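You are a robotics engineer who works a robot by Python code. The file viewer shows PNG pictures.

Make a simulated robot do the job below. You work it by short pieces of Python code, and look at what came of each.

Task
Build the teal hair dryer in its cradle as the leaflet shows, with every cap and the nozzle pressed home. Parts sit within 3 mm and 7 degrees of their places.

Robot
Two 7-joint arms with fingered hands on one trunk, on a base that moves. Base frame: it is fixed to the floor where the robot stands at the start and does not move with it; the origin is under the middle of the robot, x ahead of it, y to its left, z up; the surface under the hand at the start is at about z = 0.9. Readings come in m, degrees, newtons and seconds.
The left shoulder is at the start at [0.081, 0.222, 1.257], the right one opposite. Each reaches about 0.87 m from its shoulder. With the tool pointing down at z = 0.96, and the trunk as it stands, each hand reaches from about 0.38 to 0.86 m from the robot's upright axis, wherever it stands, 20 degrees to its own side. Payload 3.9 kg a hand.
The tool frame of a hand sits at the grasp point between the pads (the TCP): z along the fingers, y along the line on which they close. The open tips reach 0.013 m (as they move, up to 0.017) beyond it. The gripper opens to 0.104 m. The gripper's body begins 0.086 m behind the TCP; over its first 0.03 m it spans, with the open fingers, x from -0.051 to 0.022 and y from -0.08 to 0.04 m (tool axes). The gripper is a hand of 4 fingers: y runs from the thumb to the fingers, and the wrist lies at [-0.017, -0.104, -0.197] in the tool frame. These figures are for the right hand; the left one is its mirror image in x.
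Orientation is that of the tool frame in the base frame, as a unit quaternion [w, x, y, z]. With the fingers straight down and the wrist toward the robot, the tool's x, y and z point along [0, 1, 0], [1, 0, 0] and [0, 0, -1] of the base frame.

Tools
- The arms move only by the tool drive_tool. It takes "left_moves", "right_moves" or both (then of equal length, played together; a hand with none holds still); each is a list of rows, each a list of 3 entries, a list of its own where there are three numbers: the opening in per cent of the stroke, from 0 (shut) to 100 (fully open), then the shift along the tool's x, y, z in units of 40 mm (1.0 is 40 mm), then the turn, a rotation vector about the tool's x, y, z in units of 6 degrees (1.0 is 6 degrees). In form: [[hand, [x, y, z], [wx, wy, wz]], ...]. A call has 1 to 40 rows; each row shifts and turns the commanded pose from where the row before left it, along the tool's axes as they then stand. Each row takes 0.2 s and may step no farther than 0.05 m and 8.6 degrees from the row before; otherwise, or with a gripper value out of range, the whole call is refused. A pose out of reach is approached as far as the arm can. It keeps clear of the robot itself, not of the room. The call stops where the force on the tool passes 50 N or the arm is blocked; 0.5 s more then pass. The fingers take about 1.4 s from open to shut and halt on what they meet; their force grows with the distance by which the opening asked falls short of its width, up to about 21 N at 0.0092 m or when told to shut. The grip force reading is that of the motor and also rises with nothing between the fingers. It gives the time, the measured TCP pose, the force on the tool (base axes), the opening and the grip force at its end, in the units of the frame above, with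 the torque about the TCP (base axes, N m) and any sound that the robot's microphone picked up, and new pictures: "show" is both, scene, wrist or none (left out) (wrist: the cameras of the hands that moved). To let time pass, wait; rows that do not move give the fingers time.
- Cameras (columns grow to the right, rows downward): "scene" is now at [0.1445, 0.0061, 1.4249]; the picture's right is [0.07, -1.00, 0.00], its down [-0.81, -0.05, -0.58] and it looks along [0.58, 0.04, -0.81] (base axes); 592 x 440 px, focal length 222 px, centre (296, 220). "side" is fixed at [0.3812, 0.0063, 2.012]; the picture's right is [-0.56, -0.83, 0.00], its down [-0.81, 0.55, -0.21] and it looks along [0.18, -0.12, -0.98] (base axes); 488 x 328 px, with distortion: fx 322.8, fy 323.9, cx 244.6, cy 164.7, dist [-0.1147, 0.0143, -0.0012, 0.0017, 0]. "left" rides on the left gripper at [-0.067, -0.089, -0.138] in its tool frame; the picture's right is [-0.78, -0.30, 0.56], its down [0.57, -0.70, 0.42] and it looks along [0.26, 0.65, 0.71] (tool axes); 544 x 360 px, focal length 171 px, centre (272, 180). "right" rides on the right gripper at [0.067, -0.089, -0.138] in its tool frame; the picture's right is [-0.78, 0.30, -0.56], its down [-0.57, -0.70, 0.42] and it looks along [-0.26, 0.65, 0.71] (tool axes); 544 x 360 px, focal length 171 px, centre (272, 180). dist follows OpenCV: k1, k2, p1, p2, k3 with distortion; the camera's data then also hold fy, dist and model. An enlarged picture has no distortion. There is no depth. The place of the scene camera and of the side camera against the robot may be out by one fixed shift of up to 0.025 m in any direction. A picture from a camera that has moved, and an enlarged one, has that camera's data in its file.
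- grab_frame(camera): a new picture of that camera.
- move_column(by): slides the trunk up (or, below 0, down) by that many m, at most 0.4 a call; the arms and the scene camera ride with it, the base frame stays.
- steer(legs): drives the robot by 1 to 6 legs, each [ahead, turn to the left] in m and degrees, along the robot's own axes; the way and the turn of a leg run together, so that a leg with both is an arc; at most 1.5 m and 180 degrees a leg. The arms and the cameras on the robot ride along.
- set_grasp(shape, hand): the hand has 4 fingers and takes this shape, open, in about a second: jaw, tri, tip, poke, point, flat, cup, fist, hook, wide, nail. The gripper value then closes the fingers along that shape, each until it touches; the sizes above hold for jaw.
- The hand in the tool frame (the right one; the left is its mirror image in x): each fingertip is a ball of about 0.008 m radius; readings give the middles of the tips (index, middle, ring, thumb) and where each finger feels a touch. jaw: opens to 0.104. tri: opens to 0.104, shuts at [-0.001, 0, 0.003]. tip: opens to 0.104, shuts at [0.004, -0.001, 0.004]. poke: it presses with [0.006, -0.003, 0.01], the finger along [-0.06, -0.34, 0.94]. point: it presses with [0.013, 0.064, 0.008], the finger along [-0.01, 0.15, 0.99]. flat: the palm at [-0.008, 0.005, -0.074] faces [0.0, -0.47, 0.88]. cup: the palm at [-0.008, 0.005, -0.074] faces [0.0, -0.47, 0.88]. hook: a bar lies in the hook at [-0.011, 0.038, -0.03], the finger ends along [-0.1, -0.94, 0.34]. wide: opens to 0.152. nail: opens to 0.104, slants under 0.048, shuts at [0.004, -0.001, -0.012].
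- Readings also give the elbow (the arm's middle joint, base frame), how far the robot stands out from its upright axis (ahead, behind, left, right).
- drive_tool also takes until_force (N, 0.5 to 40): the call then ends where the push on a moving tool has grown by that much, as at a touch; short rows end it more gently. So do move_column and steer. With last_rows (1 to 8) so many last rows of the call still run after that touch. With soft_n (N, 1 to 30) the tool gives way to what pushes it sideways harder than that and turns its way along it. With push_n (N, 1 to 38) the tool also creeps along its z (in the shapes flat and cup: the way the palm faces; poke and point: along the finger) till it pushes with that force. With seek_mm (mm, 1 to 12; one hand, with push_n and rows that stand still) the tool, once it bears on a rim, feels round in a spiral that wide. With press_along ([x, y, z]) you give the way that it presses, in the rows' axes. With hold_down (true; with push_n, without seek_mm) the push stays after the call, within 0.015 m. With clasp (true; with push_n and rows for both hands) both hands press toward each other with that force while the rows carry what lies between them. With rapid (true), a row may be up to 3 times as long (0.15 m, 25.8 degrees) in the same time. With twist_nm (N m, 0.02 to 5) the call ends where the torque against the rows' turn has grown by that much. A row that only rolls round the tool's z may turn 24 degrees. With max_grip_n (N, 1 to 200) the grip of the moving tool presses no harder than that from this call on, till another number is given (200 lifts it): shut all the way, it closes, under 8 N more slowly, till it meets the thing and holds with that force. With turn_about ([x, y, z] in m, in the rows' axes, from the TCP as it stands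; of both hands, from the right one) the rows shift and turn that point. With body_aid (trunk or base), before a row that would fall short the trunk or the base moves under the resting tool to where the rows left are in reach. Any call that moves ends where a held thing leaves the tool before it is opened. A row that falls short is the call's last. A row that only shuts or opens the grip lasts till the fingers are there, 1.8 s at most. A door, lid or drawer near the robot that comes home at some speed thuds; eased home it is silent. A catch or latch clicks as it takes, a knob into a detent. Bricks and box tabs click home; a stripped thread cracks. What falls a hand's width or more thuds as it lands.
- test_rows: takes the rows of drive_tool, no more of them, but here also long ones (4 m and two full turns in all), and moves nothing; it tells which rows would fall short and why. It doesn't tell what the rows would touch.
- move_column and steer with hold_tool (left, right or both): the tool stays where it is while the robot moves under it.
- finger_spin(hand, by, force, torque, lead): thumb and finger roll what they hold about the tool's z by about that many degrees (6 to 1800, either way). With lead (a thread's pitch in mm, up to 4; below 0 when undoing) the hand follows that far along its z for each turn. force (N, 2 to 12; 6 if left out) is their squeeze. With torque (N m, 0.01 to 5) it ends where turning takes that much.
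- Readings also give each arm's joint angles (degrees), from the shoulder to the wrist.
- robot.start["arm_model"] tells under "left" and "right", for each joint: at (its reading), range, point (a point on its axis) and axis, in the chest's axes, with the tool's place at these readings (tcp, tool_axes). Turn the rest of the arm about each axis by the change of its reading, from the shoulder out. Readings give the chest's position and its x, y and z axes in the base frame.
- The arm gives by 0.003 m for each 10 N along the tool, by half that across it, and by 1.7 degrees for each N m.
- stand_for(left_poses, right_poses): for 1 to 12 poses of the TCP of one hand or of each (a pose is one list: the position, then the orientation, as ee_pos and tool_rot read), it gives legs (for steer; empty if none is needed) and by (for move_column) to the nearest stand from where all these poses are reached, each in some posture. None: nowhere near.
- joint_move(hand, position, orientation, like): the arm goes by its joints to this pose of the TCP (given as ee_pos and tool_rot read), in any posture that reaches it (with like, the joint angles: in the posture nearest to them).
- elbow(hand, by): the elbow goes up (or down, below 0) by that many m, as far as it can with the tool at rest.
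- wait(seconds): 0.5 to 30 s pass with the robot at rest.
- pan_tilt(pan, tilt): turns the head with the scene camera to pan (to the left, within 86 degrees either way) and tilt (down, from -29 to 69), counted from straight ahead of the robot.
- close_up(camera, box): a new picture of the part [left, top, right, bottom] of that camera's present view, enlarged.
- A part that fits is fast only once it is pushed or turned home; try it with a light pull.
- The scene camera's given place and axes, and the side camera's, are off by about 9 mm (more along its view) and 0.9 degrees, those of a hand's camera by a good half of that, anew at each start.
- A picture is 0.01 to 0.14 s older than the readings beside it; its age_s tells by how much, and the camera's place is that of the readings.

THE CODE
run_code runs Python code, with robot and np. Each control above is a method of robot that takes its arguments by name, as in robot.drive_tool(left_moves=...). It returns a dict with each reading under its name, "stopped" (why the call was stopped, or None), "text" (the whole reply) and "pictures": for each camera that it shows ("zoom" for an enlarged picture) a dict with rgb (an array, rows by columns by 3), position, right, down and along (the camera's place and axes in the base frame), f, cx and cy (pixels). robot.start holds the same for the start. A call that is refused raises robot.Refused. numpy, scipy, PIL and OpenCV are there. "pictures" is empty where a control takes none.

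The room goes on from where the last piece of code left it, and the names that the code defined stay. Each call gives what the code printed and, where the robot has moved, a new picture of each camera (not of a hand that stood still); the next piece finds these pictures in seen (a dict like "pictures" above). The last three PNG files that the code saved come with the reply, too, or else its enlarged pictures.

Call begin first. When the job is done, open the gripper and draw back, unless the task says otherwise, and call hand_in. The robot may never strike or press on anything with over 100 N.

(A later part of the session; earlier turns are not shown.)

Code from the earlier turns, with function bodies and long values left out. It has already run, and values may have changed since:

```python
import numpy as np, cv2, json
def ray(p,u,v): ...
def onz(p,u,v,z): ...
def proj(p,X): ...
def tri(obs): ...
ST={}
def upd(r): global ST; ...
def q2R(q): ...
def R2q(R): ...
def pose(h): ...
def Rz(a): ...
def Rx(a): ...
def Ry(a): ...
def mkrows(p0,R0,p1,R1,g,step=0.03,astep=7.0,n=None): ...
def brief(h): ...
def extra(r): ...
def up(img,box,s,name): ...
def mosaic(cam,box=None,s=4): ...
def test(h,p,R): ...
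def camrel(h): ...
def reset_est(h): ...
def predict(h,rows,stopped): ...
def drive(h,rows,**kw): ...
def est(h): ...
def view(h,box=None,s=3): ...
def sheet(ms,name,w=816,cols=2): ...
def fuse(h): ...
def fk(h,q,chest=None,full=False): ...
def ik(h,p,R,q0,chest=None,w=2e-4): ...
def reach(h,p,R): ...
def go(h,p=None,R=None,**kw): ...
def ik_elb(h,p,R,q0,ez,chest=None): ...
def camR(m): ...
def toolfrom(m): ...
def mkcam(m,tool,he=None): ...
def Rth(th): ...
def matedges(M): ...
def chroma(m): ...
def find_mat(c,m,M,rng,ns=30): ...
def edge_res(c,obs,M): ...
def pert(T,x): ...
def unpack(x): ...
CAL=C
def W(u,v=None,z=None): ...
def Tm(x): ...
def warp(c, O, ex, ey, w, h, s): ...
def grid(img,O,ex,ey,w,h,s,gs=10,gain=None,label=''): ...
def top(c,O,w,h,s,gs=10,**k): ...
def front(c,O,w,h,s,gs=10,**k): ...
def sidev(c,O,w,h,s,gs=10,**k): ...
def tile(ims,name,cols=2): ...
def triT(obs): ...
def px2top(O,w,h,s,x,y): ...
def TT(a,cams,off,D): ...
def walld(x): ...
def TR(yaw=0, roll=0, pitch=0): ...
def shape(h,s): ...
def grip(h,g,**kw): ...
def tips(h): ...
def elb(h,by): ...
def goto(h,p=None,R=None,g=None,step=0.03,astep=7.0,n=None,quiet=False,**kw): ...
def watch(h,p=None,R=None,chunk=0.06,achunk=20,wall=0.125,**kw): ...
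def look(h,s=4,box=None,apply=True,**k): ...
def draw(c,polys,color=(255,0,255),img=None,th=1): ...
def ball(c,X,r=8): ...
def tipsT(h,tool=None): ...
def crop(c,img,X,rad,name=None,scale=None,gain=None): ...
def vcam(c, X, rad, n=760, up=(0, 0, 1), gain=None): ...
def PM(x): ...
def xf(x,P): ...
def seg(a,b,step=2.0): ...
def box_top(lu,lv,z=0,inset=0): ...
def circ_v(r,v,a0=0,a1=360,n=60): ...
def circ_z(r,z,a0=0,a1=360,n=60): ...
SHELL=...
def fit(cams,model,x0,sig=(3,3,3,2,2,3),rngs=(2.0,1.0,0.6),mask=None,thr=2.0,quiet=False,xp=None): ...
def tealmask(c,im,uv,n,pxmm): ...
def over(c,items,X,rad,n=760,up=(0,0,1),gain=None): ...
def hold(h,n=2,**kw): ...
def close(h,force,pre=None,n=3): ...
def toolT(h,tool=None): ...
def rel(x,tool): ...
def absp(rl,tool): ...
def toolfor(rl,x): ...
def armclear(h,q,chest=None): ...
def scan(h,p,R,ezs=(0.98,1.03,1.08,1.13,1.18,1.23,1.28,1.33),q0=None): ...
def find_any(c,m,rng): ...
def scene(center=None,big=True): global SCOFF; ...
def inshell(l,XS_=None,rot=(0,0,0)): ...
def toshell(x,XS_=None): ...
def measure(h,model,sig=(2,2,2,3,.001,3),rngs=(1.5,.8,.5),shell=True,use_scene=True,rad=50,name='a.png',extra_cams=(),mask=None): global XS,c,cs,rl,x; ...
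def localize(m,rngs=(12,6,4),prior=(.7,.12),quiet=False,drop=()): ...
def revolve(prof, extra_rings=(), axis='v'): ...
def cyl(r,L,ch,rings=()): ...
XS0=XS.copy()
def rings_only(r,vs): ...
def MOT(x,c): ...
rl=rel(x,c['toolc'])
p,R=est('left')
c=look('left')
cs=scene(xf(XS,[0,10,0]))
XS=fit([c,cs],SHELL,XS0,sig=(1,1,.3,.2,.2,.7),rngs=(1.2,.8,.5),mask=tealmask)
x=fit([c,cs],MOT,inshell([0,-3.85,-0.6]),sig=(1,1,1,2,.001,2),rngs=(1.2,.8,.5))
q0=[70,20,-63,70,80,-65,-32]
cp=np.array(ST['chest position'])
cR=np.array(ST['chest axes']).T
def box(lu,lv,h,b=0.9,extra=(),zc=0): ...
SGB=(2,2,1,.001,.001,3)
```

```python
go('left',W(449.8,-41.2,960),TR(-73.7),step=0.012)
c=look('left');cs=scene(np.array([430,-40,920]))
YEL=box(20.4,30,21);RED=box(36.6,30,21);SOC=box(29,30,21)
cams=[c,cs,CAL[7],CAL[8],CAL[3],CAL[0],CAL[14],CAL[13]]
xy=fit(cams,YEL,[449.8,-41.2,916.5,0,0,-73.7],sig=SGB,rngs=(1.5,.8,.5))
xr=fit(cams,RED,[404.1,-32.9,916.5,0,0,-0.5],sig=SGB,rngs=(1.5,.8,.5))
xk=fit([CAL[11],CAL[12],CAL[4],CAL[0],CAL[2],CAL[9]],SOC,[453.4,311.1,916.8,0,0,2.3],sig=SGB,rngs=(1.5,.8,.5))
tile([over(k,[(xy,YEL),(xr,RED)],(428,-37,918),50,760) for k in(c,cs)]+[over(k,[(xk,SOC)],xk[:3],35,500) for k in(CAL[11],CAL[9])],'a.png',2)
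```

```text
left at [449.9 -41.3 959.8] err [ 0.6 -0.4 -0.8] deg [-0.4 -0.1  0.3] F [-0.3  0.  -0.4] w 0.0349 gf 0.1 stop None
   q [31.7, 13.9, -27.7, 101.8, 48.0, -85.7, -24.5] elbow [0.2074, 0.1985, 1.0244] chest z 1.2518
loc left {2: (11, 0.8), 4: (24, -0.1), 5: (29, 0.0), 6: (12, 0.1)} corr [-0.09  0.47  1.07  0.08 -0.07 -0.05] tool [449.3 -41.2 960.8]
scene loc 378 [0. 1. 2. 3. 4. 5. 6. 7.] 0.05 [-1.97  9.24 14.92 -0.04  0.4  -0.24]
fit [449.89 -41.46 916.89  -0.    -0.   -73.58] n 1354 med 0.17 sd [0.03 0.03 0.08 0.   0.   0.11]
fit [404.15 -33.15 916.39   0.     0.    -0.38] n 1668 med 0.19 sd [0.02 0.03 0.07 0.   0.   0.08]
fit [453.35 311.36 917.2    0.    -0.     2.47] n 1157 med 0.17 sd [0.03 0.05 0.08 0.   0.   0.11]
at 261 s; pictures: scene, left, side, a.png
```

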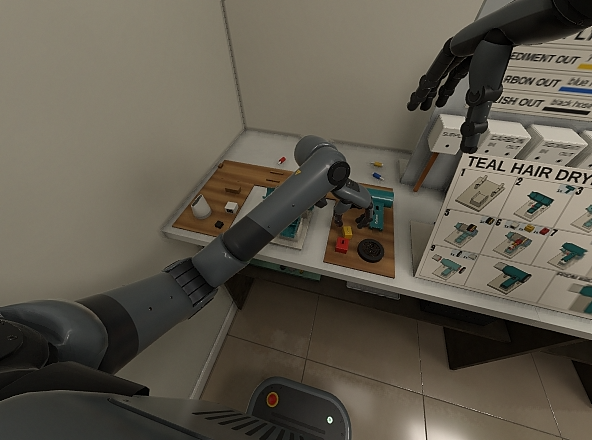

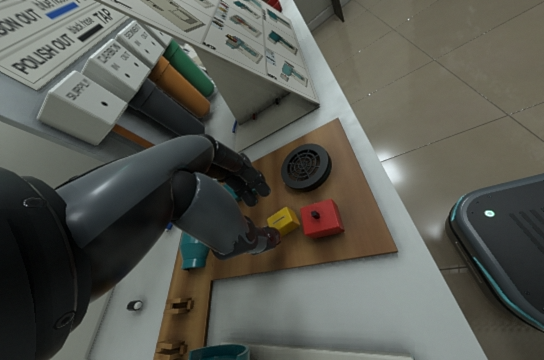

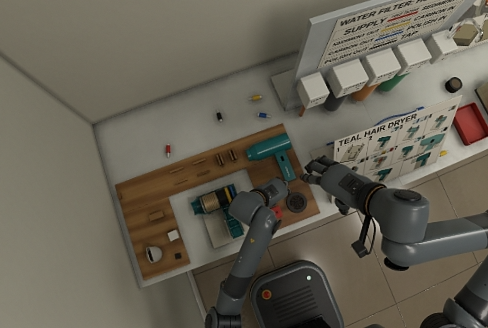

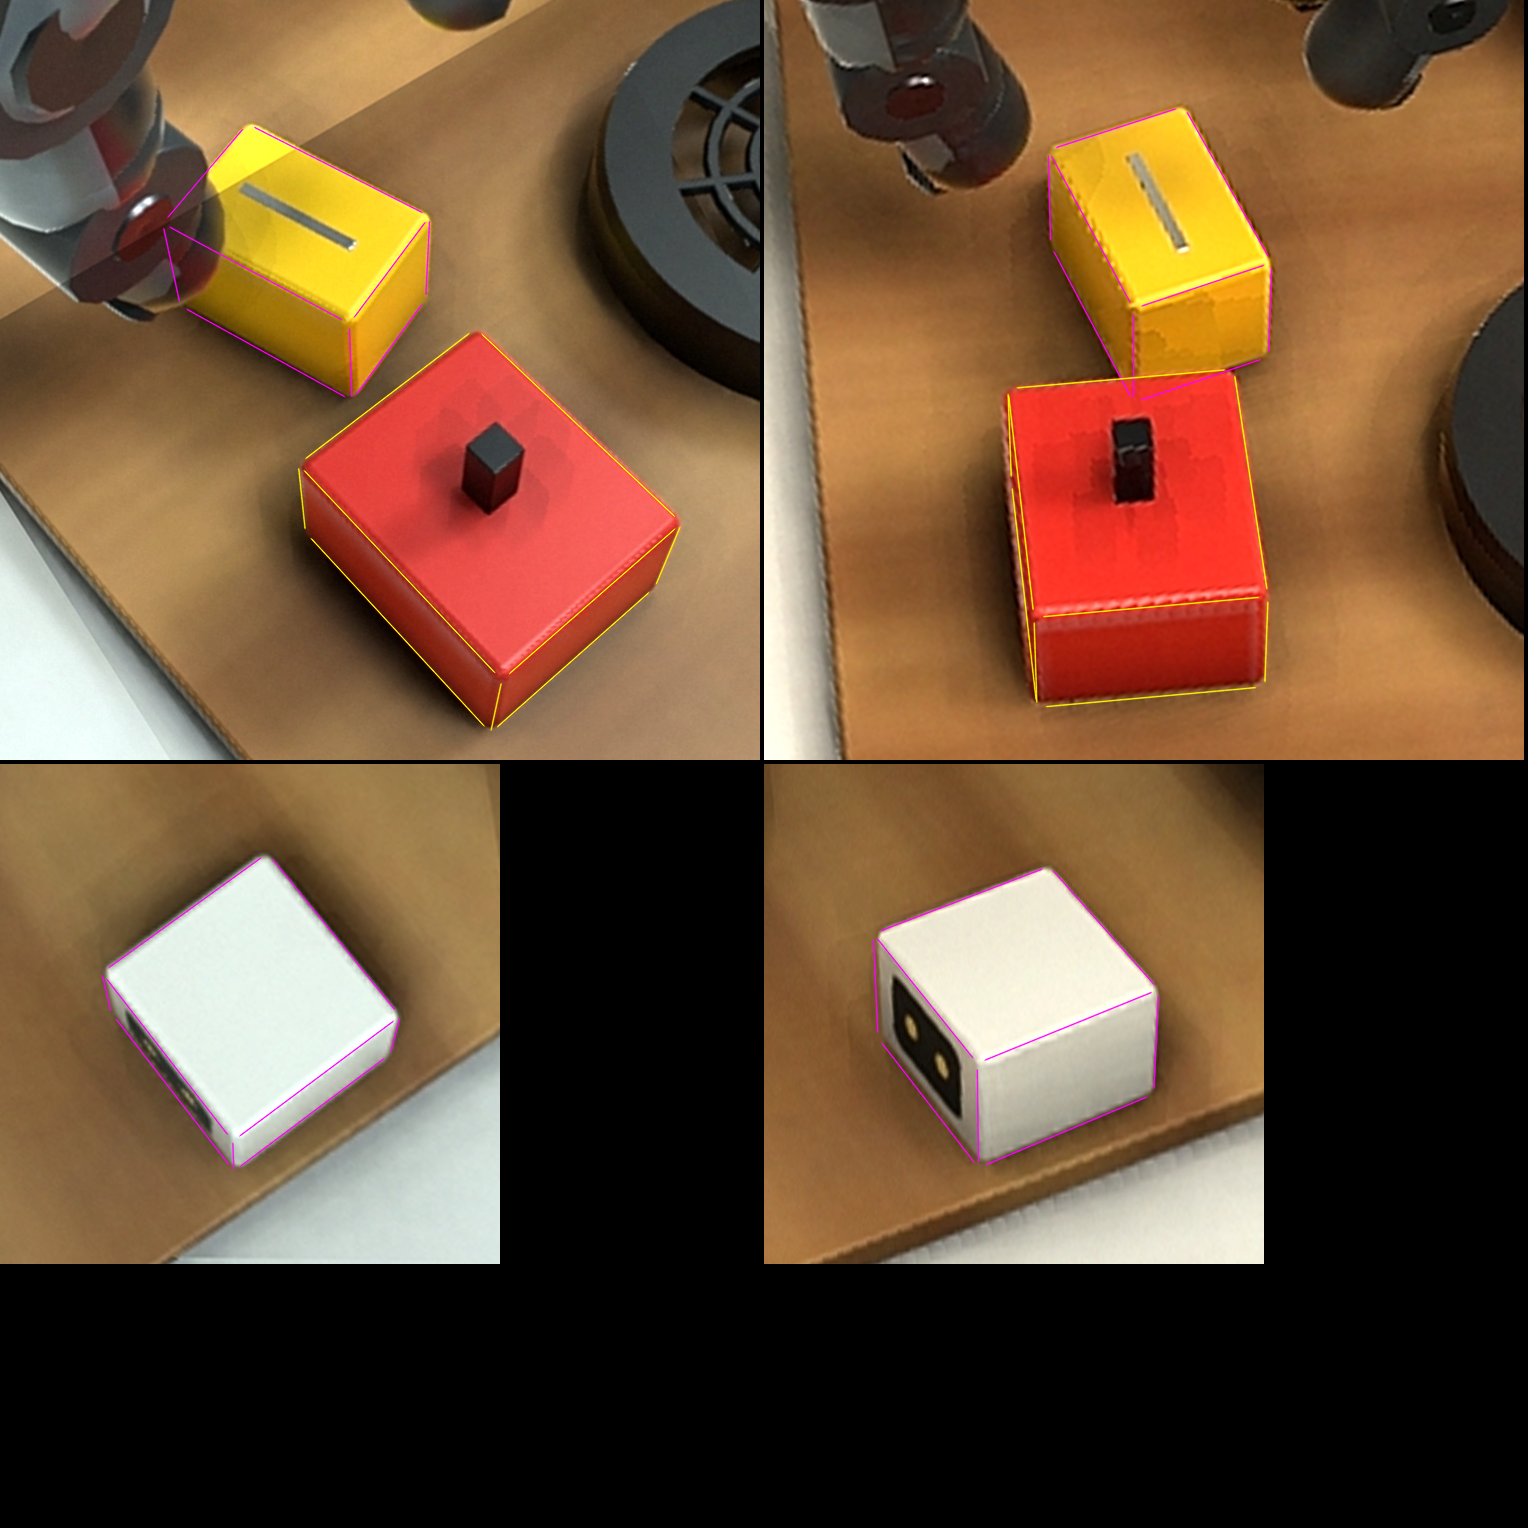

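```python
YEL=box(20.2,30,20.4,1.2,extra=[seg((0.8,-8,10.3),(0.8,8,10.3),1),seg((-0.8,-8,10.3),(-0.8,8,10.3),1)]);RED=box(36.6,30,20.4,1.2,extra=[s_+[0,0,23] for s_ in []]);SOC=box(29,30,20.4,1.2)
def pick_box(h,xo,model,Rt,dz,force,pre,off=(-0.6,0.8),lift=0.02):
    global rl,c,x
    P=W(xo[0],xo[1],dz)+Rt@np.array([off[0]*(1 if h=='left' else -1),off[1],0])*1e-3
    go(h,P+[0,0,0.016],Rt,step=0.006)
    c=look(h);x=fit([c],model,xo,sig=(1.5,1.5,.1,.001,.001,2),rngs=(1.5,.8,.5))
    if np.abs(x-xo)[:2].max()>1.5: raise RuntimeError('moved?')
    P=P+W(*(x-xo)[:2],0)
    r=go(h,P,Rt,step=0.003,until_force=3)
    if r['stopped']: raise RuntimeError('touch')
    rl=rel(x,est(h));close(h,force,pre=pre,n=4)
    p,R=est(h);goto(h,p+[0,0,lift],step=0.004)
    measure(h,model,sig=(1.5,1.5,1.5,3,3,3),rngs=(1.8,1.2,.8,.5),shell=False,rad=40);print('tips rel',(tipsT(h)[[0,1,3]]-x[:3]).round(1).tolist())
xy[2]=xr[2]=xk[2]=916.8
pick_box('left',xy,YEL,TR(xy[5]),926.3,7,25)
```

```text
left at [449.8 -42.5 942.2] err [ 1.5 -0.4 -0.7] deg [-0.2 -0.1  0.1] F [ 0.1 -0.5 -0.5] w 0.0349 gf 0.0 stop None
   q [30.8, 13.7, -28.6, 100.1, 47.5, -83.7, -25.8] elbow [0.2033, 0.1963, 1.023] chest z 1.2518
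loc left {2: (11, 1.1), 4: (22, -0.1), 5: (28, 0.0), 6: (11, 0.2)} corr [-0.12 -0.14  1.21  0.04 -0.   -0.08] tool [450.1 -42.5 943.2]
fit [449.81 -41.97 916.83  -0.    -0.   -72.59] n 183 med 0.14 sd [0.09 0.08 0.1  0.   0.   0.37]
left at [449.5 -42.8 926.3] err [0.5 0.9 0.2] deg [ 0.2  0.1 -0.1] F [-0.8 -0.3  0. ] w 0.0349 gf 0.1 stop None
   q [29.9, 13.7, -29.7, 98.9, 46.8, -82.1, -26.6] elbow [0.1991, 0.2009, 1.0216] chest z 1.2518
closed w 0.0173 gf 7.0 F [0.5 0.6 0.1] tips [[-8.0, 16.5, 4.0], [11.1, 15.7, 3.6], [30.1, -6.7, -60.1], [-0.1, -16.8, 2.4]] None
left_touch [[-0.0083, 0.0109, 0.0029], [0.01, 0.01, 0.004], None, [0.0005, -0.0101, 0.0026]]
left at [449.6 -42.6 946.1] err [-0.5 -0.4 -1.6] deg [ 0.1  0.  -0. ] F [-0.  -0.7  0.4] w 0.0176 gf 7.4 stop None
loc left {2: (11, 1.1), 3: (2, -0.1), 4: (24, -0.1), 5: (28, 0.0), 6: (11, 0.3)} corr [-0.42  0.92  0.42  0.11  0.04 -0.05] tool [448.7 -42.  946.8]
scene loc 406 [0. 1. 2. 3. 4. 5. 6. 7.] 0.05 [-1.94  9.29 14.95 -0.04  0.39 -0.23]
fit [449.48 -41.56 938.07   3.11   0.82 -70.59] n 366 med 0.14 sd [0.13 0.08 0.17 0.4  0.39 0.3 ]
tips rel [[-3.8, -18.5, 4.6], [14.3, -12.4, 5.0], [-5.6, 15.6, 6.4]]
at 268 s; pictures: scene, left, side, a.png
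```

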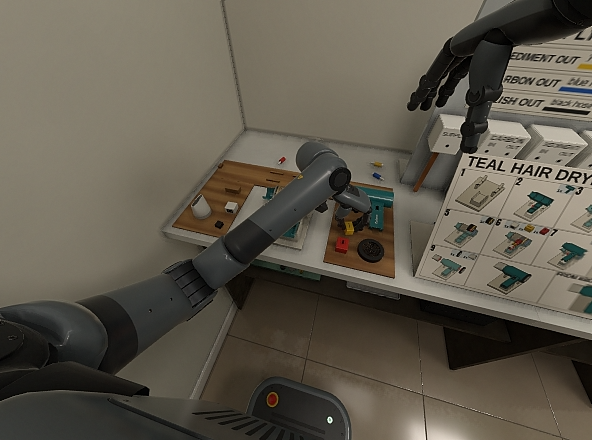

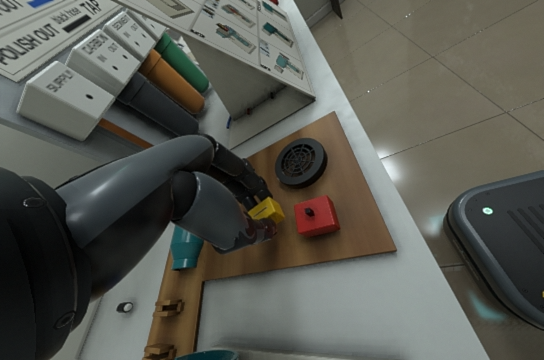

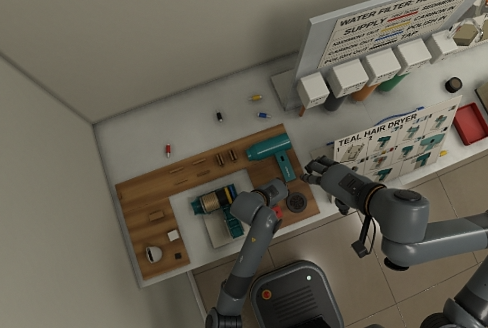

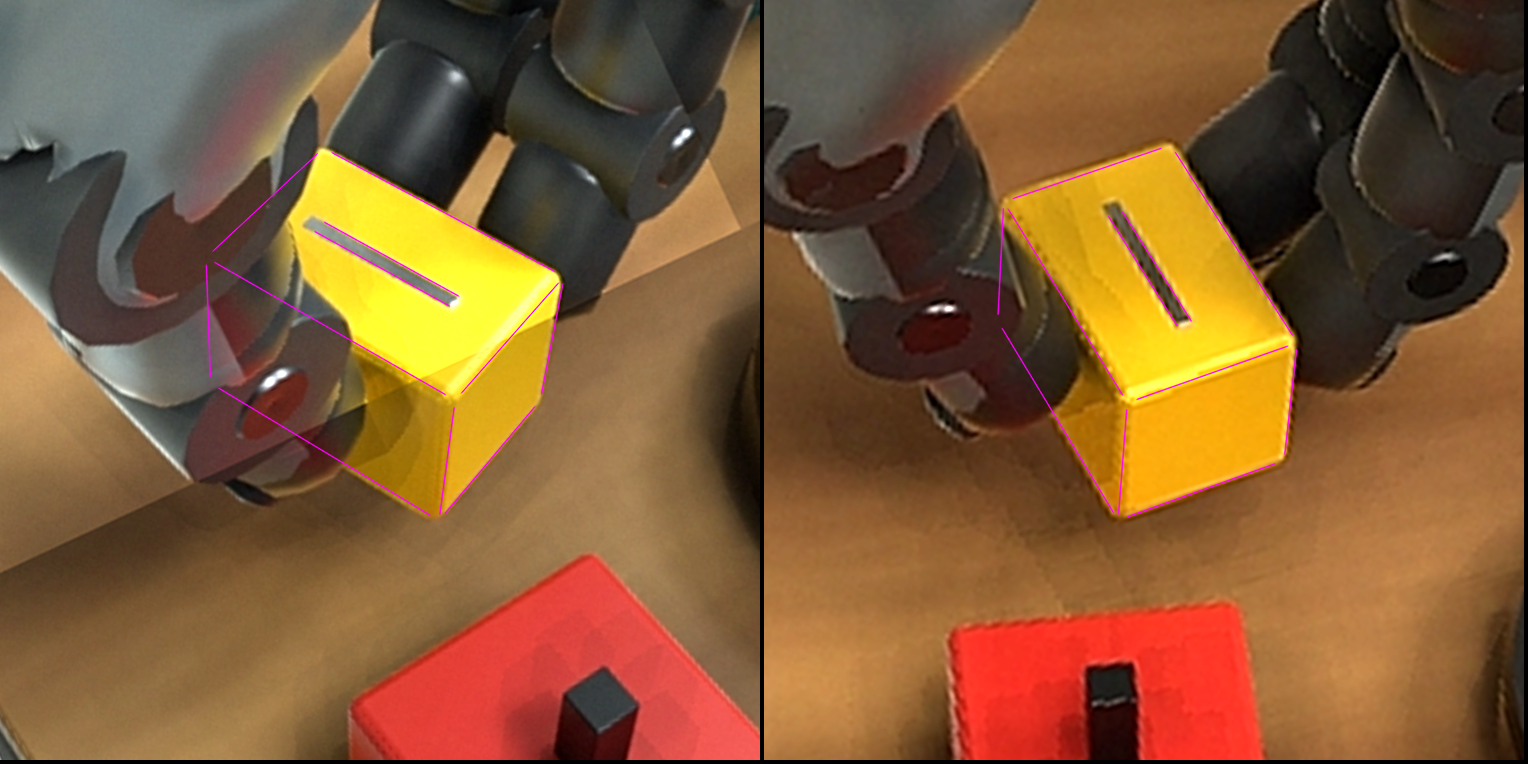

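```python
for uu in(-32.7,-35.5,-73.6,-76.3,-98.4,-101.3): SHELL.append(seg((uu,-14,0),(uu,14,0),1.5))
for sg in(1,-1): SHELL.append(seg((-134,sg*10,0),(-134,sg*18,0),1));SHELL.append(seg((-131.3,sg*10,0),(-131.3,sg*15,0),1))
p,R=est('left');goto('left',p+[0,0,0.07],step=0.015)
p,R=toolfor(rl,inshell([-87.35,0,50]));watch('left',p,R,chunk=0.05,achunk=15,step=0.02)
p,R=toolfor(rl,inshell([-87.35,0,15]));watch('left',p,R,step=0.006,until_force=2.5)
measure('left',YEL,sig=(1.5,1.5,1.5,2,2,2),rngs=(1.2,.8,.5),rad=45)
```

```text
left at [ 449.1  -42.  1015.2] err [ 0.8  0.  -3.2] deg [-0.1 -0.   0. ] F [-0.3 -0.2 -0.4] w 0.0176 gf 6.7 stop None
left at [ 422.2  111.2 1014.3] err [ 0.8  0.4 -0.3] deg [-0.1 -0.1 -0.1] F [ 0.4 -0.5 -0.2] w 0.0189 gf 6.7 stop None
   q [13.1, 14.6, -22.5, 127.9, 3.1, -97.4, 29.6] elbow [ 74. 259. 985.] wall 0.216 chest z 1.252 out [0.575, 0.241, 0.348, 0.509]
left at [422.2 110.7 979.4] err [ 1.  -1.1 -0.1] deg [ 0.2  0.  -0.1] F [ 0.5  0.8 -0.6] w 0.0164 gf 7.0 stop None
   q [9.0, 15.2, -24.2, 125.7, 1.4, -91.2, 29.8] elbow [ 48. 263. 979.] wall 0.212 chest z 1.252 out [0.575, 0.241, 0.353, 0.509]
loc left {1: (38, 0.2), 2: (10, 0.6), 3: (43, -0.1), 4: (29, -0.3), 5: (38, 0.1), 6: (19, 0.2), 7: (21, 0.1)} corr [-0.06  0.49  0.78  0.05  0.11 -0.07] tool [422.4 111.  980.2]
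scene loc 395 [0. 1. 2. 3. 4. 5. 6. 7.] 0.05 [-1.88  9.09 14.91 -0.06  0.39 -0.24]
fit [421.47 111.05 972.03  -0.79  -2.88   0.28] n 222 med 0.08 sd [0.34 0.15 0.45 0.32 0.43 0.33]
fit [509.07 112.36 956.07  -0.22  -0.06   0.36] n 321 med 0.12 sd [0.17 0.07 0.17 0.15 0.11 0.06]
in shell [-87.59  -0.83  16.04  -0.58  -2.82  -0.09]
at 276 s; pictures: scene, left, side, a.png
```

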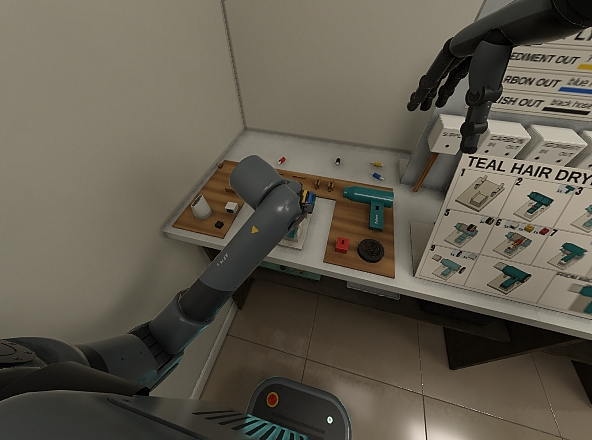

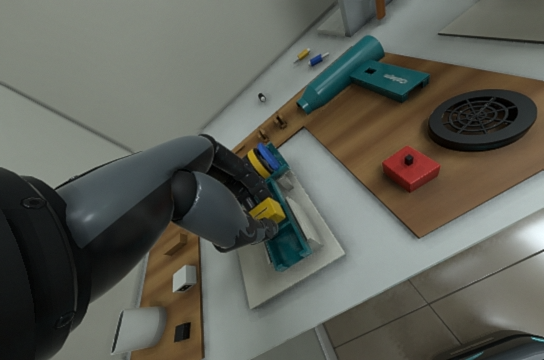

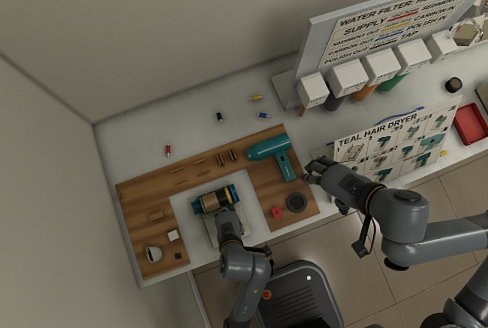

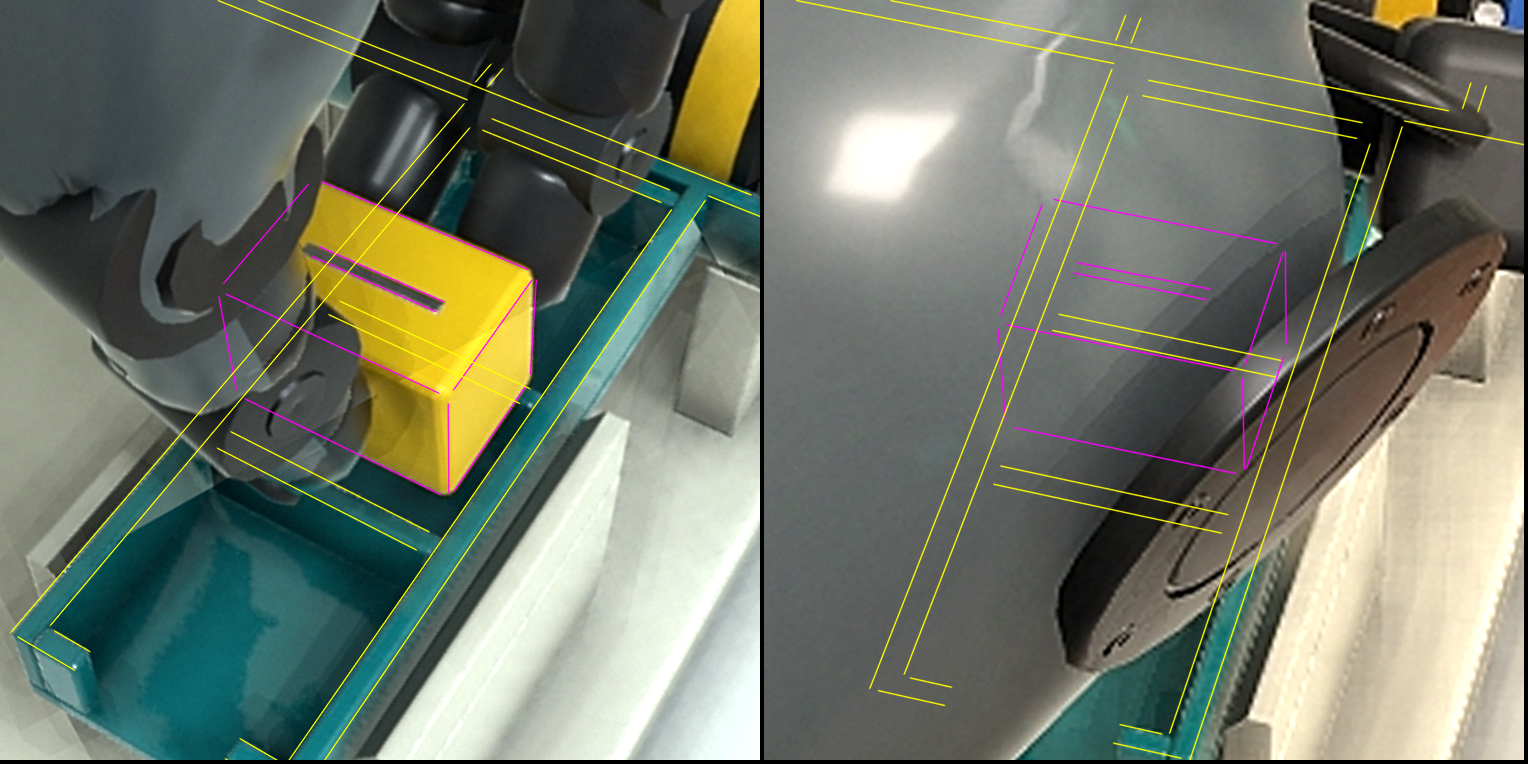

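```python
p,R=toolfor(rl,inshell([-87.35,0,12.5]));goto('left',p,R,step=0.002)
measure('left',YEL,sig=(1,1,1,2,2,2),rngs=(1.2,.8,.5),rad=45,use_scene=False)
z0=Tm(est('left')[0])[2]
p,R=toolfor(rl,inshell([-87.35,0,-1]));r=goto('left',p,R,step=0.001,until_force=2)
print('went down',z0-Tm(est('left')[0])[2],ST.get('left_touch'))
measure('left',YEL,sig=(1,1,1,2,2,2),rngs=(1.2,.8,.5),rad=45,use_scene=False)
```

```text
left at [423.  111.5 976.4] err [-0.4 -1.3 -1.1] deg [-0.3 -0.2  0.1] F [0.3 0.4 0.1] w 0.0164 gf 6.9 stop None
loc left {1: (38, 0.1), 2: (10, 0.6), 3: (40, -0.1), 4: (29, -0.3), 5: (38, 0.1), 6: (20, 0.1), 7: (14, 0.1)} corr [ 0.11 -0.07  0.49 -0.14 -0.04 -0.04] tool [423.  111.6 976.3]
fit [421.5  111.63 968.51  -0.49  -0.56   0.42] n 158 med 0.05 sd [0.36 0.19 0.52 0.36 0.47 0.4 ]
fit [508.98 112.28 956.28  -0.17   0.01   0.37] n 251 med 0.1 sd [0.17 0.07 0.17 0.16 0.13 0.07]
in shell [-87.49  -0.12  12.22  -0.32  -0.57   0.05]
left at [422.8 110.9 966.1] err [-0.5 -0.8  3.1] deg [ 0.  -0.4  0.2] F [ 0.6 -1.   1.9] w 0.0183 gf 7.4 stop stopped in row 12 (left hand): the force on the tool changed by as much as was asked; the commanded pose now lies on the row's line, as far along as the tool got
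went down 10.154601764251424 [[-0.0082, 0.0102, 0.0029], [0.0108, 0.0118, 0.0062], None, [0.0006, -0.011, 0.0027]]
loc left {1: (37, 0.1), 2: (10, 0.6), 3: (40, -0.2), 4: (28, -0.3), 5: (37, -0.2), 6: (20, 0.2)} corr [-0.01  0.73  2.1   0.02  0.05 -0.08] tool [422.6 111.7 968.1]
fit [420.99 111.69 961.01   0.66   1.91   0.97] n 155 med 0.07 sd [0.35 0.19 0.5  0.4  0.52 0.4 ]
fit [508.56 112.14 956.48  -0.19  -0.06   0.36] n 242 med 0.11 sd [0.17 0.07 0.17 0.15 0.13 0.07]
in shell [-87.57   0.08   4.62   0.85   1.97   0.61]
at 280 s; pictures: scene, left, side, a.png
```

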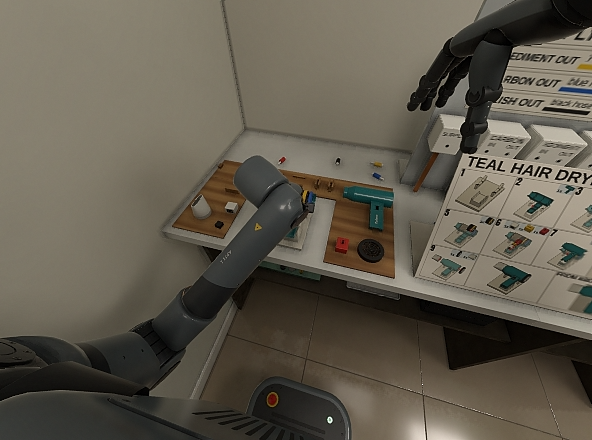

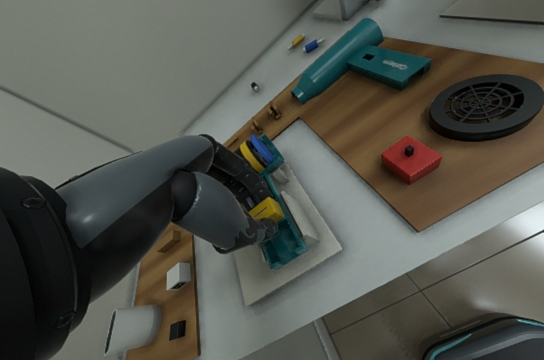

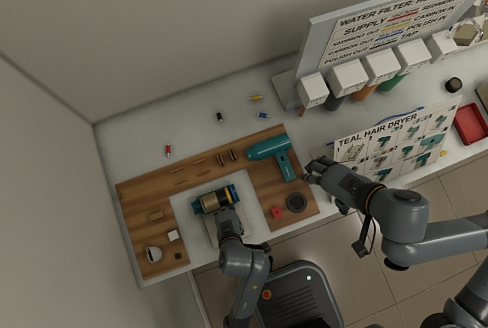

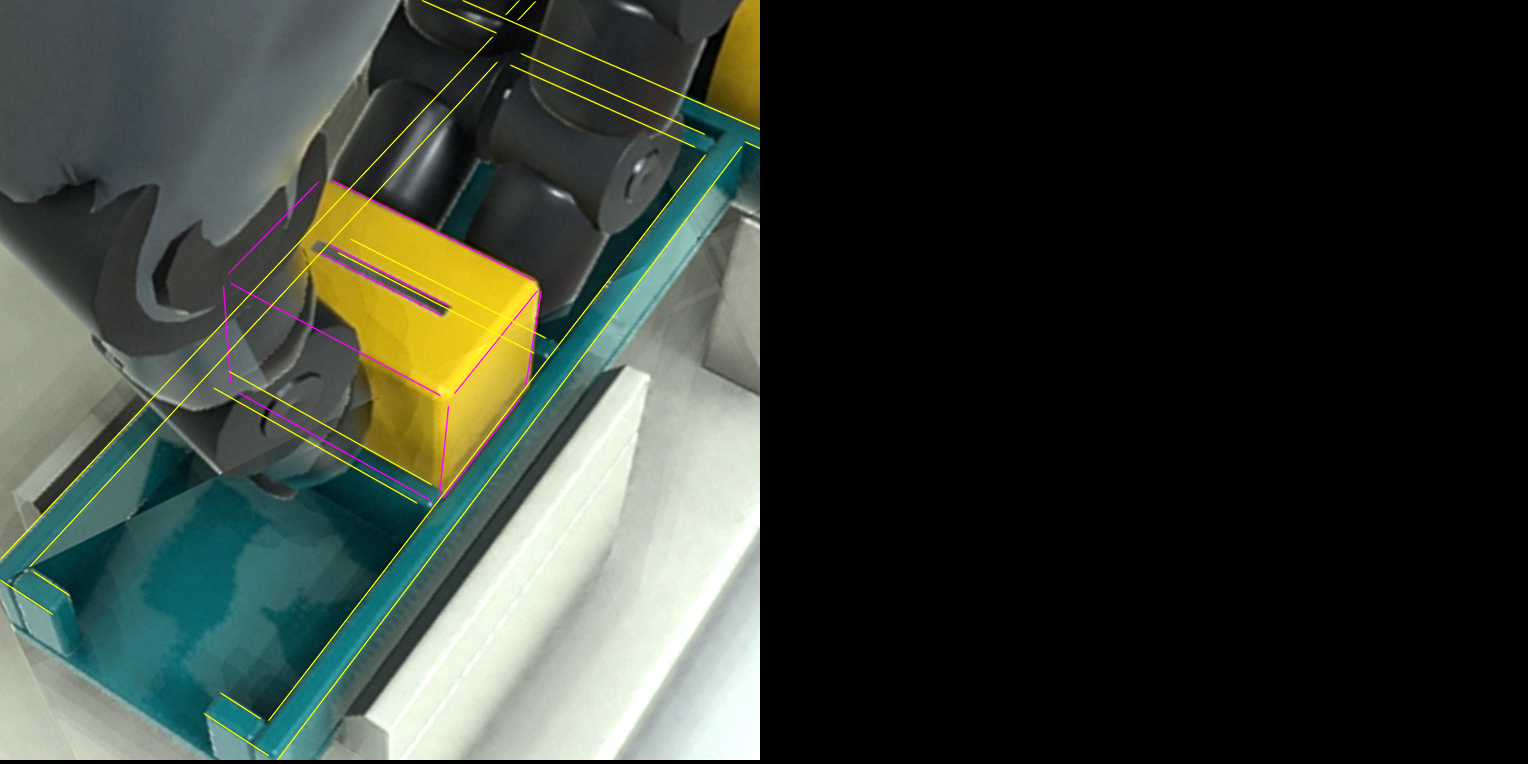

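```python
p,R=est('left');goto('left',p+[0,0,0.0006])
r=grip('left',22);extra(r);r=grip('left',30);extra(r);r=hold('left',1);extra(r)
p,R=est('left');goto('left',p+[0,0,0.06],step=0.008,until_force=3)
grip('left',42)
watch('left',W(470,230,1030),TR(0),chunk=0.05)
c=look('left');cs=scene(xf(XS,[-80,0,0]));XS=fit([c,cs],SHELL,XS,sig=(1,1,.3,.2,.2,.7),rngs=(1.2,.8,.5),mask=tealmask)
x=fit([c,cs],YEL,inshell([-87.35,0,0]),sig=(1,1,1.5,2,2,2),rngs=(1.2,.8,.5));print(toshell(x).round(2))
tile([over(k,[(x,YEL),(XS,SHELL)],xf(XS,[-80,0,0]),60,760) for k in(c,cs)],'b.png',2)
```

```text
left at [422.5 111.6 968.5] err [-0.4 -0.1 -1.4] deg [ 0.  -0.1  0.1] F [1.  0.8 0.3] w 0.0181 gf 6.5 stop None
left at [ 422.5  111.4 1027.8] err [ 0.3 -1.3 -0.3] deg [ 0. -0.  0.] F [-0.8 -0.3 -0.6] w 0.0311 gf 0.0 stop None
left at [ 470.   230.2 1030. ] err [-0.   0.8  0.1] deg [ 0.2  0.  -0.1] F [-0.5  0.3  0.4] w 0.0427 gf 0.1 stop None
   q [18.3, 20.4, -4.9, 119.6, 14.9, -97.9, 18.7] elbow [ 102.  288. 1003.] wall 0.187 chest z 1.252 out [0.631, 0.241, 0.38, 0.509]
loc left {1: (41, -0.1), 2: (23, 0.1), 3: (21, -0.2), 5: (2, -0.3), 6: (38, 0.1), 7: (25, -0.0)} corr [ 0.03  0.46  0.36  0.07  0.05 -0.03] tool [ 469.6  230.4 1030.4]
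scene loc 312 [0. 1. 2. 3. 4. 5. 6.] 0.07 [-1.73  8.89 14.94 -0.07  0.37 -0.23]
fit [508.88 111.52 955.89  -0.24  -0.22  -0.04] n 866 med 0.14 sd [0.05 0.04 0.08 0.07 0.06 0.03]
fit [421.84 111.81 956.22  -0.21   1.    -0.16] n 395 med 0.13 sd [0.05 0.05 0.1  0.33 0.27 0.22]
[-87.04   0.23   0.66   0.03   1.23  -0.12]
at 288 s; pictures: scene, left, side, b.png
```

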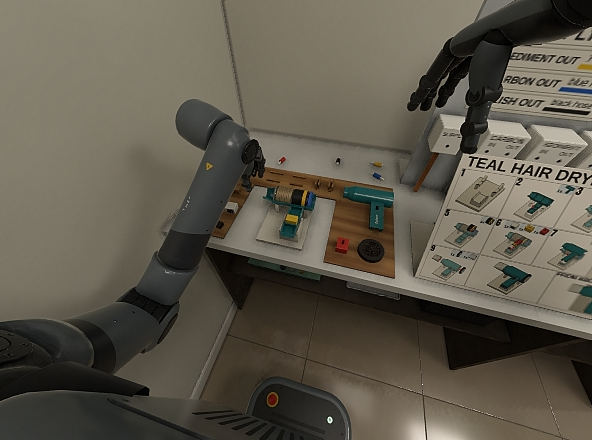

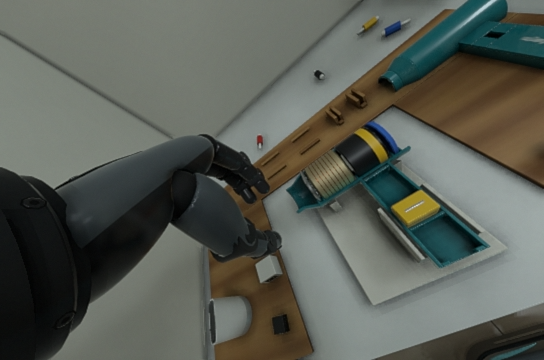

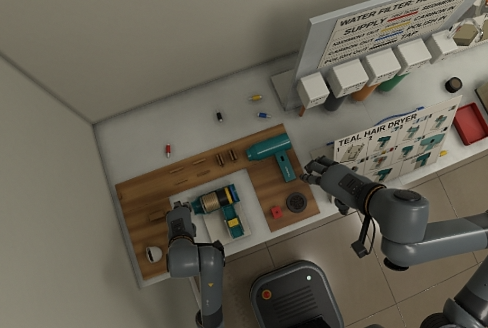

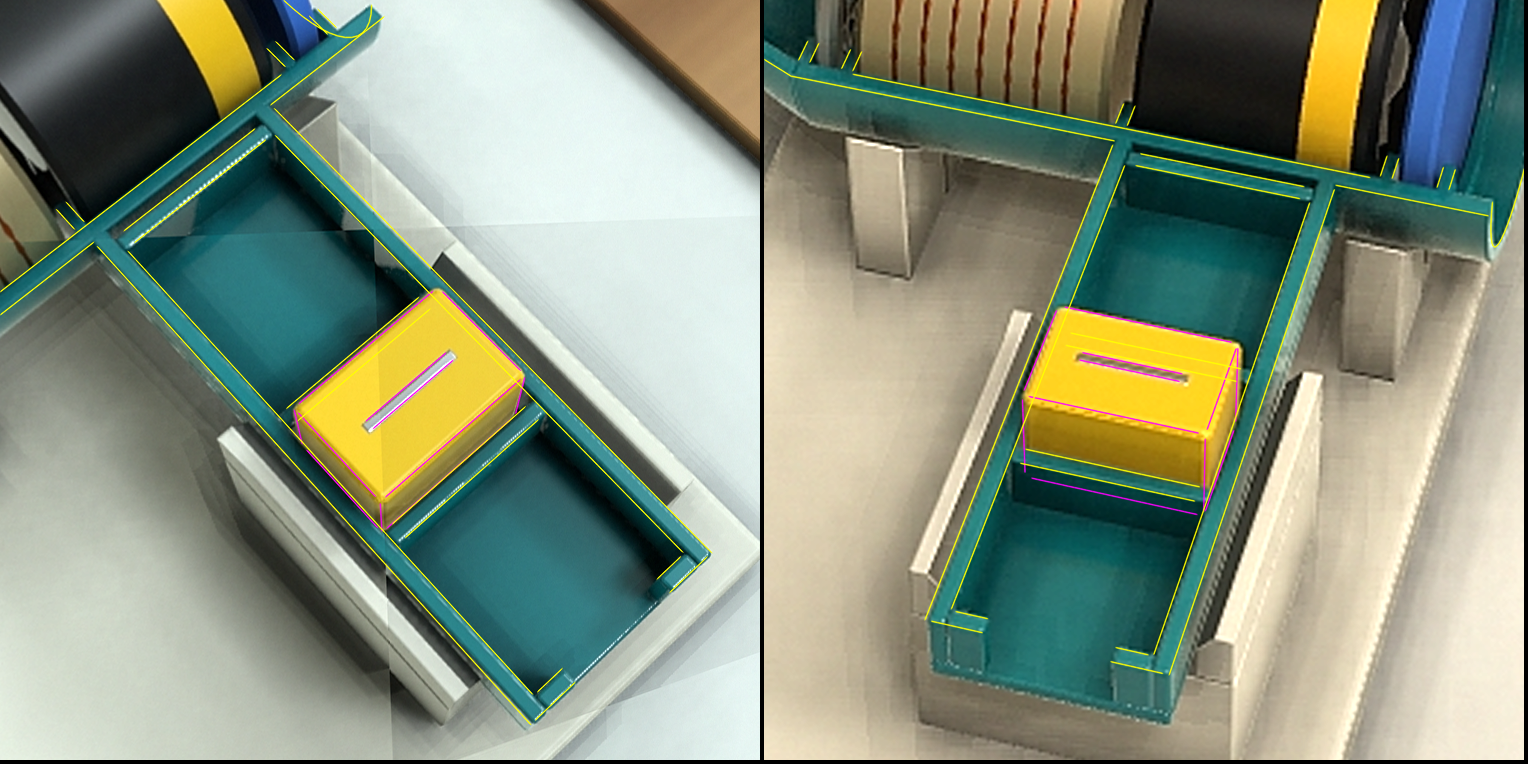

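```python
scan('left',W(393,111,970),TR(-90),q0=[30,20,0,110,60,-90,-60],ezs=(0.99,1.02,1.04,1.06))
scan('left',W(393,111,1000),TR(-90),q0=[30,20,0,110,60,-90,-60],ezs=(0.99,1.02,1.04,1.06))
watch('left',W(453.4,311,990),TR(2.4),chunk=0.04)
pick_box('left',xk,SOC,TR(xk[5]),923,7,33)
print(walld(ST['left_elbow']))
```

```text
left [  19.    9.   -2.  114.   53. -115.  -53.] elbow [105. 234. 992.] leaf,wall (287, 156)
   left [  20.   28.  -11.  115.   69. -101.  -46.] elbow [ 107.  320. 1020.] leaf,wall (287, 70)
   left [ 21.  35. -15. 116.  75. -95. -44.] elbow [ 110.  350. 1040.] leaf,wall (287, 40)
   left [ 23.  41. -19. 116.  79. -89. -42.] elbow [ 113.  373. 1060.] leaf,wall (287, 17)
   left [  22.   13.   -3.  116.   60. -115.  -47.] elbow [ 118.  256. 1003.] leaf,wall (287, 134)
   left [  22.   25.   -8.  117.   69. -106.  -43.] elbow [ 119.  307. 1020.] leaf,wall (287, 83)
   left [  23.   33.  -12.  117.   75. -100.  -41.] elbow [ 120.  341. 1040.] leaf,wall (287, 49)
   left [ 24.  39. -15. 117.  80. -94. -40.] elbow [ 122.  366. 1060.] leaf,wall (287, 24)
left at [453.5 310.9 990. ] err [ 0.5 -0.6  0.1] deg [0.1 0.2 0.3] F [-0.3 -0.7  0.3] w 0.0427 gf 0.1 stop None
   q [9.8, 23.0, 3.7, 118.5, 18.8, -90.8, 12.4] elbow [ 56. 311. 996.] wall 0.164 chest z 1.252 out [0.615, 0.241, 0.401, 0.509]
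left at [454.1 310.5 938.9] err [-0.3 -1.4 -0.7] deg [0.  0.3 0.2] F [-0.6  0.3 -0.8] w 0.0427 gf 0.1 stop None
   q [5.4, 21.4, 1.7, 114.8, 16.5, -82.7, 11.3] elbow [0.1001, 0.2927, 0.9886] chest z 1.252
loc left {0: (12, -0.4), 1: (49, 0.0), 2: (12, 1.4), 6: (30, 0.4), 7: (13, 0.0)} corr [-0.59 -0.61  0.55  0.1   0.07  0.06] tool [453.6 309.7 939.5]
fit [453.21 311.52 916.8    0.    -0.     1.4 ] n 162 med 0.17 sd [0.1  0.1  0.1  0.   0.   0.26]
left at [454.1 311.  922.6] err [ 0.2  0.5 -2.2] deg [0.  0.3 0.2] F [ 0.5  0.7 -0.2] w 0.0427 gf 0.1 stop None
   q [4.3, 20.9, 1.2, 113.2, 15.9, -80.0, 10.9] elbow [0.0933, 0.2889, 0.9876] chest z 1.252
closed w 0.0243 gf 6.6 F [0.5 1.  1.1] tips [[-8.8, 19.7, 3.8], [11.6, 19.2, 3.6], [29.5, -6.3, -59.4], [-0.4, -22.1, 2.6]] None
left_touch [[-0.0088, 0.0139, 0.0044], [0.011, 0.0126, 0.0038], None, [-0.0002, -0.0148, 0.0026]]
left at [454.2 311.3 941.9] err [ 1.2  0.6 -1.4] deg [0.  0.1 0.1] F [ 0.6  0.2 -0.2] w 0.0236 gf 6.8 stop None
loc left {0: (10, -0.2), 1: (50, -0.0), 2: (12, 1.3), 6: (31, 0.2), 7: (14, 0.1)} corr [ 0.5  -0.47  0.98  0.1   0.03  0.01] tool [454.8 311.  942.4]
scene loc 346 [0. 1. 2. 3. 4. 5. 6.] 0.07 [-1.6   9.12 14.86 -0.06  0.37 -0.23]
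fit [453.7  311.68 936.93  -3.25   1.17   4.87] n 321 med 0.16 sd [0.25 0.18 0.33 0.3  0.33 0.25]
tips rel [[20.7, -8.5, 1.2], [19.7, 11.8, 1.8], [-21.0, -2.0, 2.9]]
0.16838441682324537
at 299 s; pictures: scene, left, side, a.png
```

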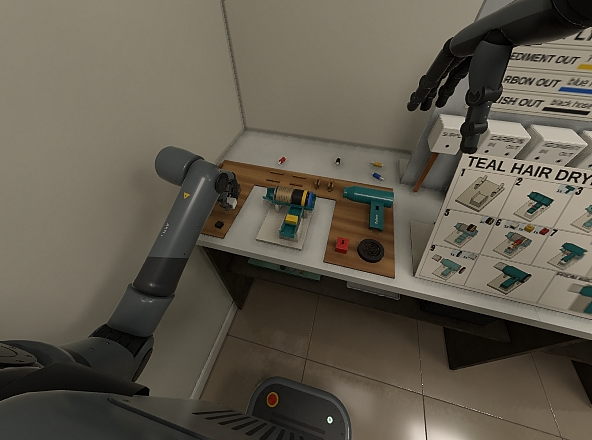

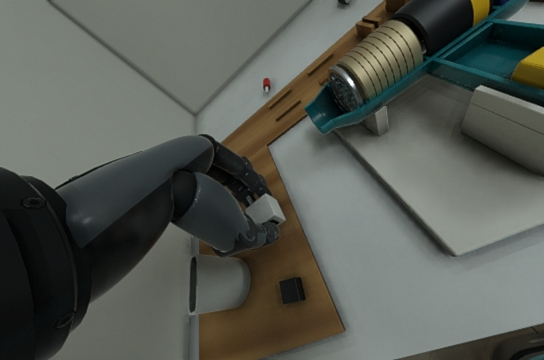

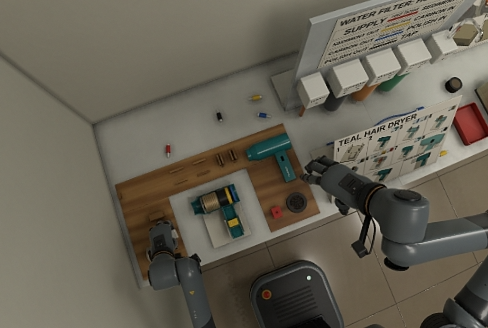

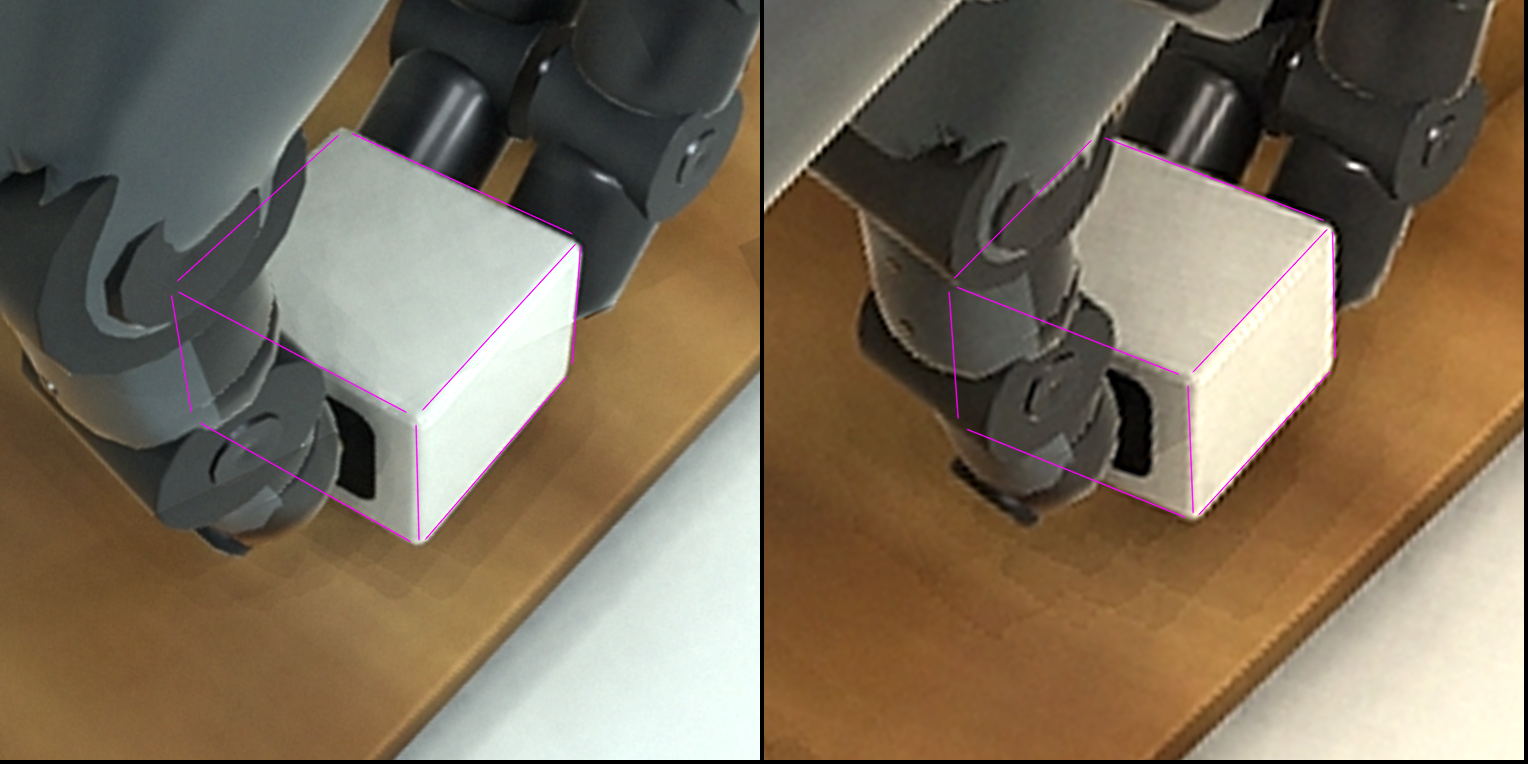

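```python
p,R=est('left');watch('left',p+[0,0,0.085],R,step=0.015)
XK=np.array([490,-35,916.8,0,0,0.])
p,R=toolfor(rl,XK+[0,0,105,0,0,0]);watch('left',p,R,chunk=0.08,step=0.025)
p,R=toolfor(rl,XK+[0,0,8,0,0,0]);watch('left',p,R,chunk=0.1,step=0.012)
p,R=toolfor(rl,XK+[0,0,-3,0,0,0]);r=goto('left',p,R,step=0.001,until_force=2)
grip('left',32);grip('left',42);hold('left',1)
p,R=est('left');goto('left',p+[0,0,0.05],step=0.008,until_force=3)
watch('left',W(490,-35,975),TR(-90),achunk=30)
c=look('left');cs=scene(XK[:3]);xk=fit([c,cs],SOC,XK,sig=(2,2,.2,.001,.001,3),rngs=(2.5,1.5,.8,.5))
tile([over(k,[(xk,SOC)],xk[:3],50,760) for k in(c,cs)],'b.png',2)
```

```text
left at [ 454.6  311.1 1027.2] err [-0.9  0.4 -1. ] deg [-0.1 -0.1 -0.4] F [ 0.6 -0.3 -0.8] w 0.0235 gf 7.3 stop None
   q [13.6, 24.7, 5.5, 119.9, 21.4, -96.2, 12.7] elbow [  76.  319. 1008.] wall 0.156 chest z 1.252 out [0.607, 0.241, 0.409, 0.509]
left at [ 490.8  -36.1 1027. ] err [-0.3 -0.2 -0.9] deg [ 0.1 -0.2  0. ] F [ 1.   0.5 -0.2] w 0.0236 gf 7.2 stop None
   q [41.6, 12.4, -42.3, 101.6, 6.8, -98.5, 51.0] elbow [ 195.  215. 1052.] wall 0.26 chest z 1.2523 out [0.645, 0.241, 0.304, 0.51]
left at [490.7 -35.5 930.3] err [-0.6  1.7  0.4] deg [ 0.  -0.2  0.2] F [-0.8  0.6  0.5] w 0.0236 gf 6.8 stop None
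   q [34.6, 14.1, -48.2, 96.0, 2.4, -86.2, 54.9] elbow [ 166.  231. 1030.] wall 0.244 chest z 1.2517 out [0.645, 0.241, 0.321, 0.509]
left at [491.1 -36.5 921.4] err [ 0.2 -0.5  2.2] deg [ 0.  -0.2  0.2] F [0.3 0.1 1.9] w 0.0239 gf 6.6 stop stopped in row 12 (left hand): the force on the tool changed by as much as was asked; the commanded pose now lies on the row's line, as far along as the tool got
left at [491.1 -36.3 971. ] err [-0.6  1.  -0.2] deg [ 0.1 -0.1 -0.1] F [-0.5 -0.1  0.3] w 0.0416 gf 0.0 stop None
left at [490.  -34.8 974.6] err [-0.1  0.6 -1.2] deg [ 0.1  0.  -0.4] F [-0.7 -0.3 -0.6] w 0.0416 gf 0.2 stop None
   q [49.0, 24.5, -35.7, 86.6, 74.1, -81.1, -40.0] elbow [ 223.  268. 1101.] wall 0.207 chest z 1.2517 out [0.652, 0.241, 0.368, 0.51]
loc left {2: (9, 0.1), 5: (25, 0.0), 6: (14, -0.1)} corr [ 0.44 -0.15  0.6   0.   -0.09 -0.04] tool [490.4 -34.9 975.5]
scene loc 250 [0. 1. 2. 3. 4. 5. 6. 7.] 0.05 [-2.04  9.   14.78 -0.07  0.39 -0.23]
fit [489.65 -34.97 916.76   0.    -0.     1.4 ] n 375 med 0.21 sd [0.07 0.05 0.12 0.   0.   0.2 ]
at 321 s; pictures: scene, left, side, b.png
```

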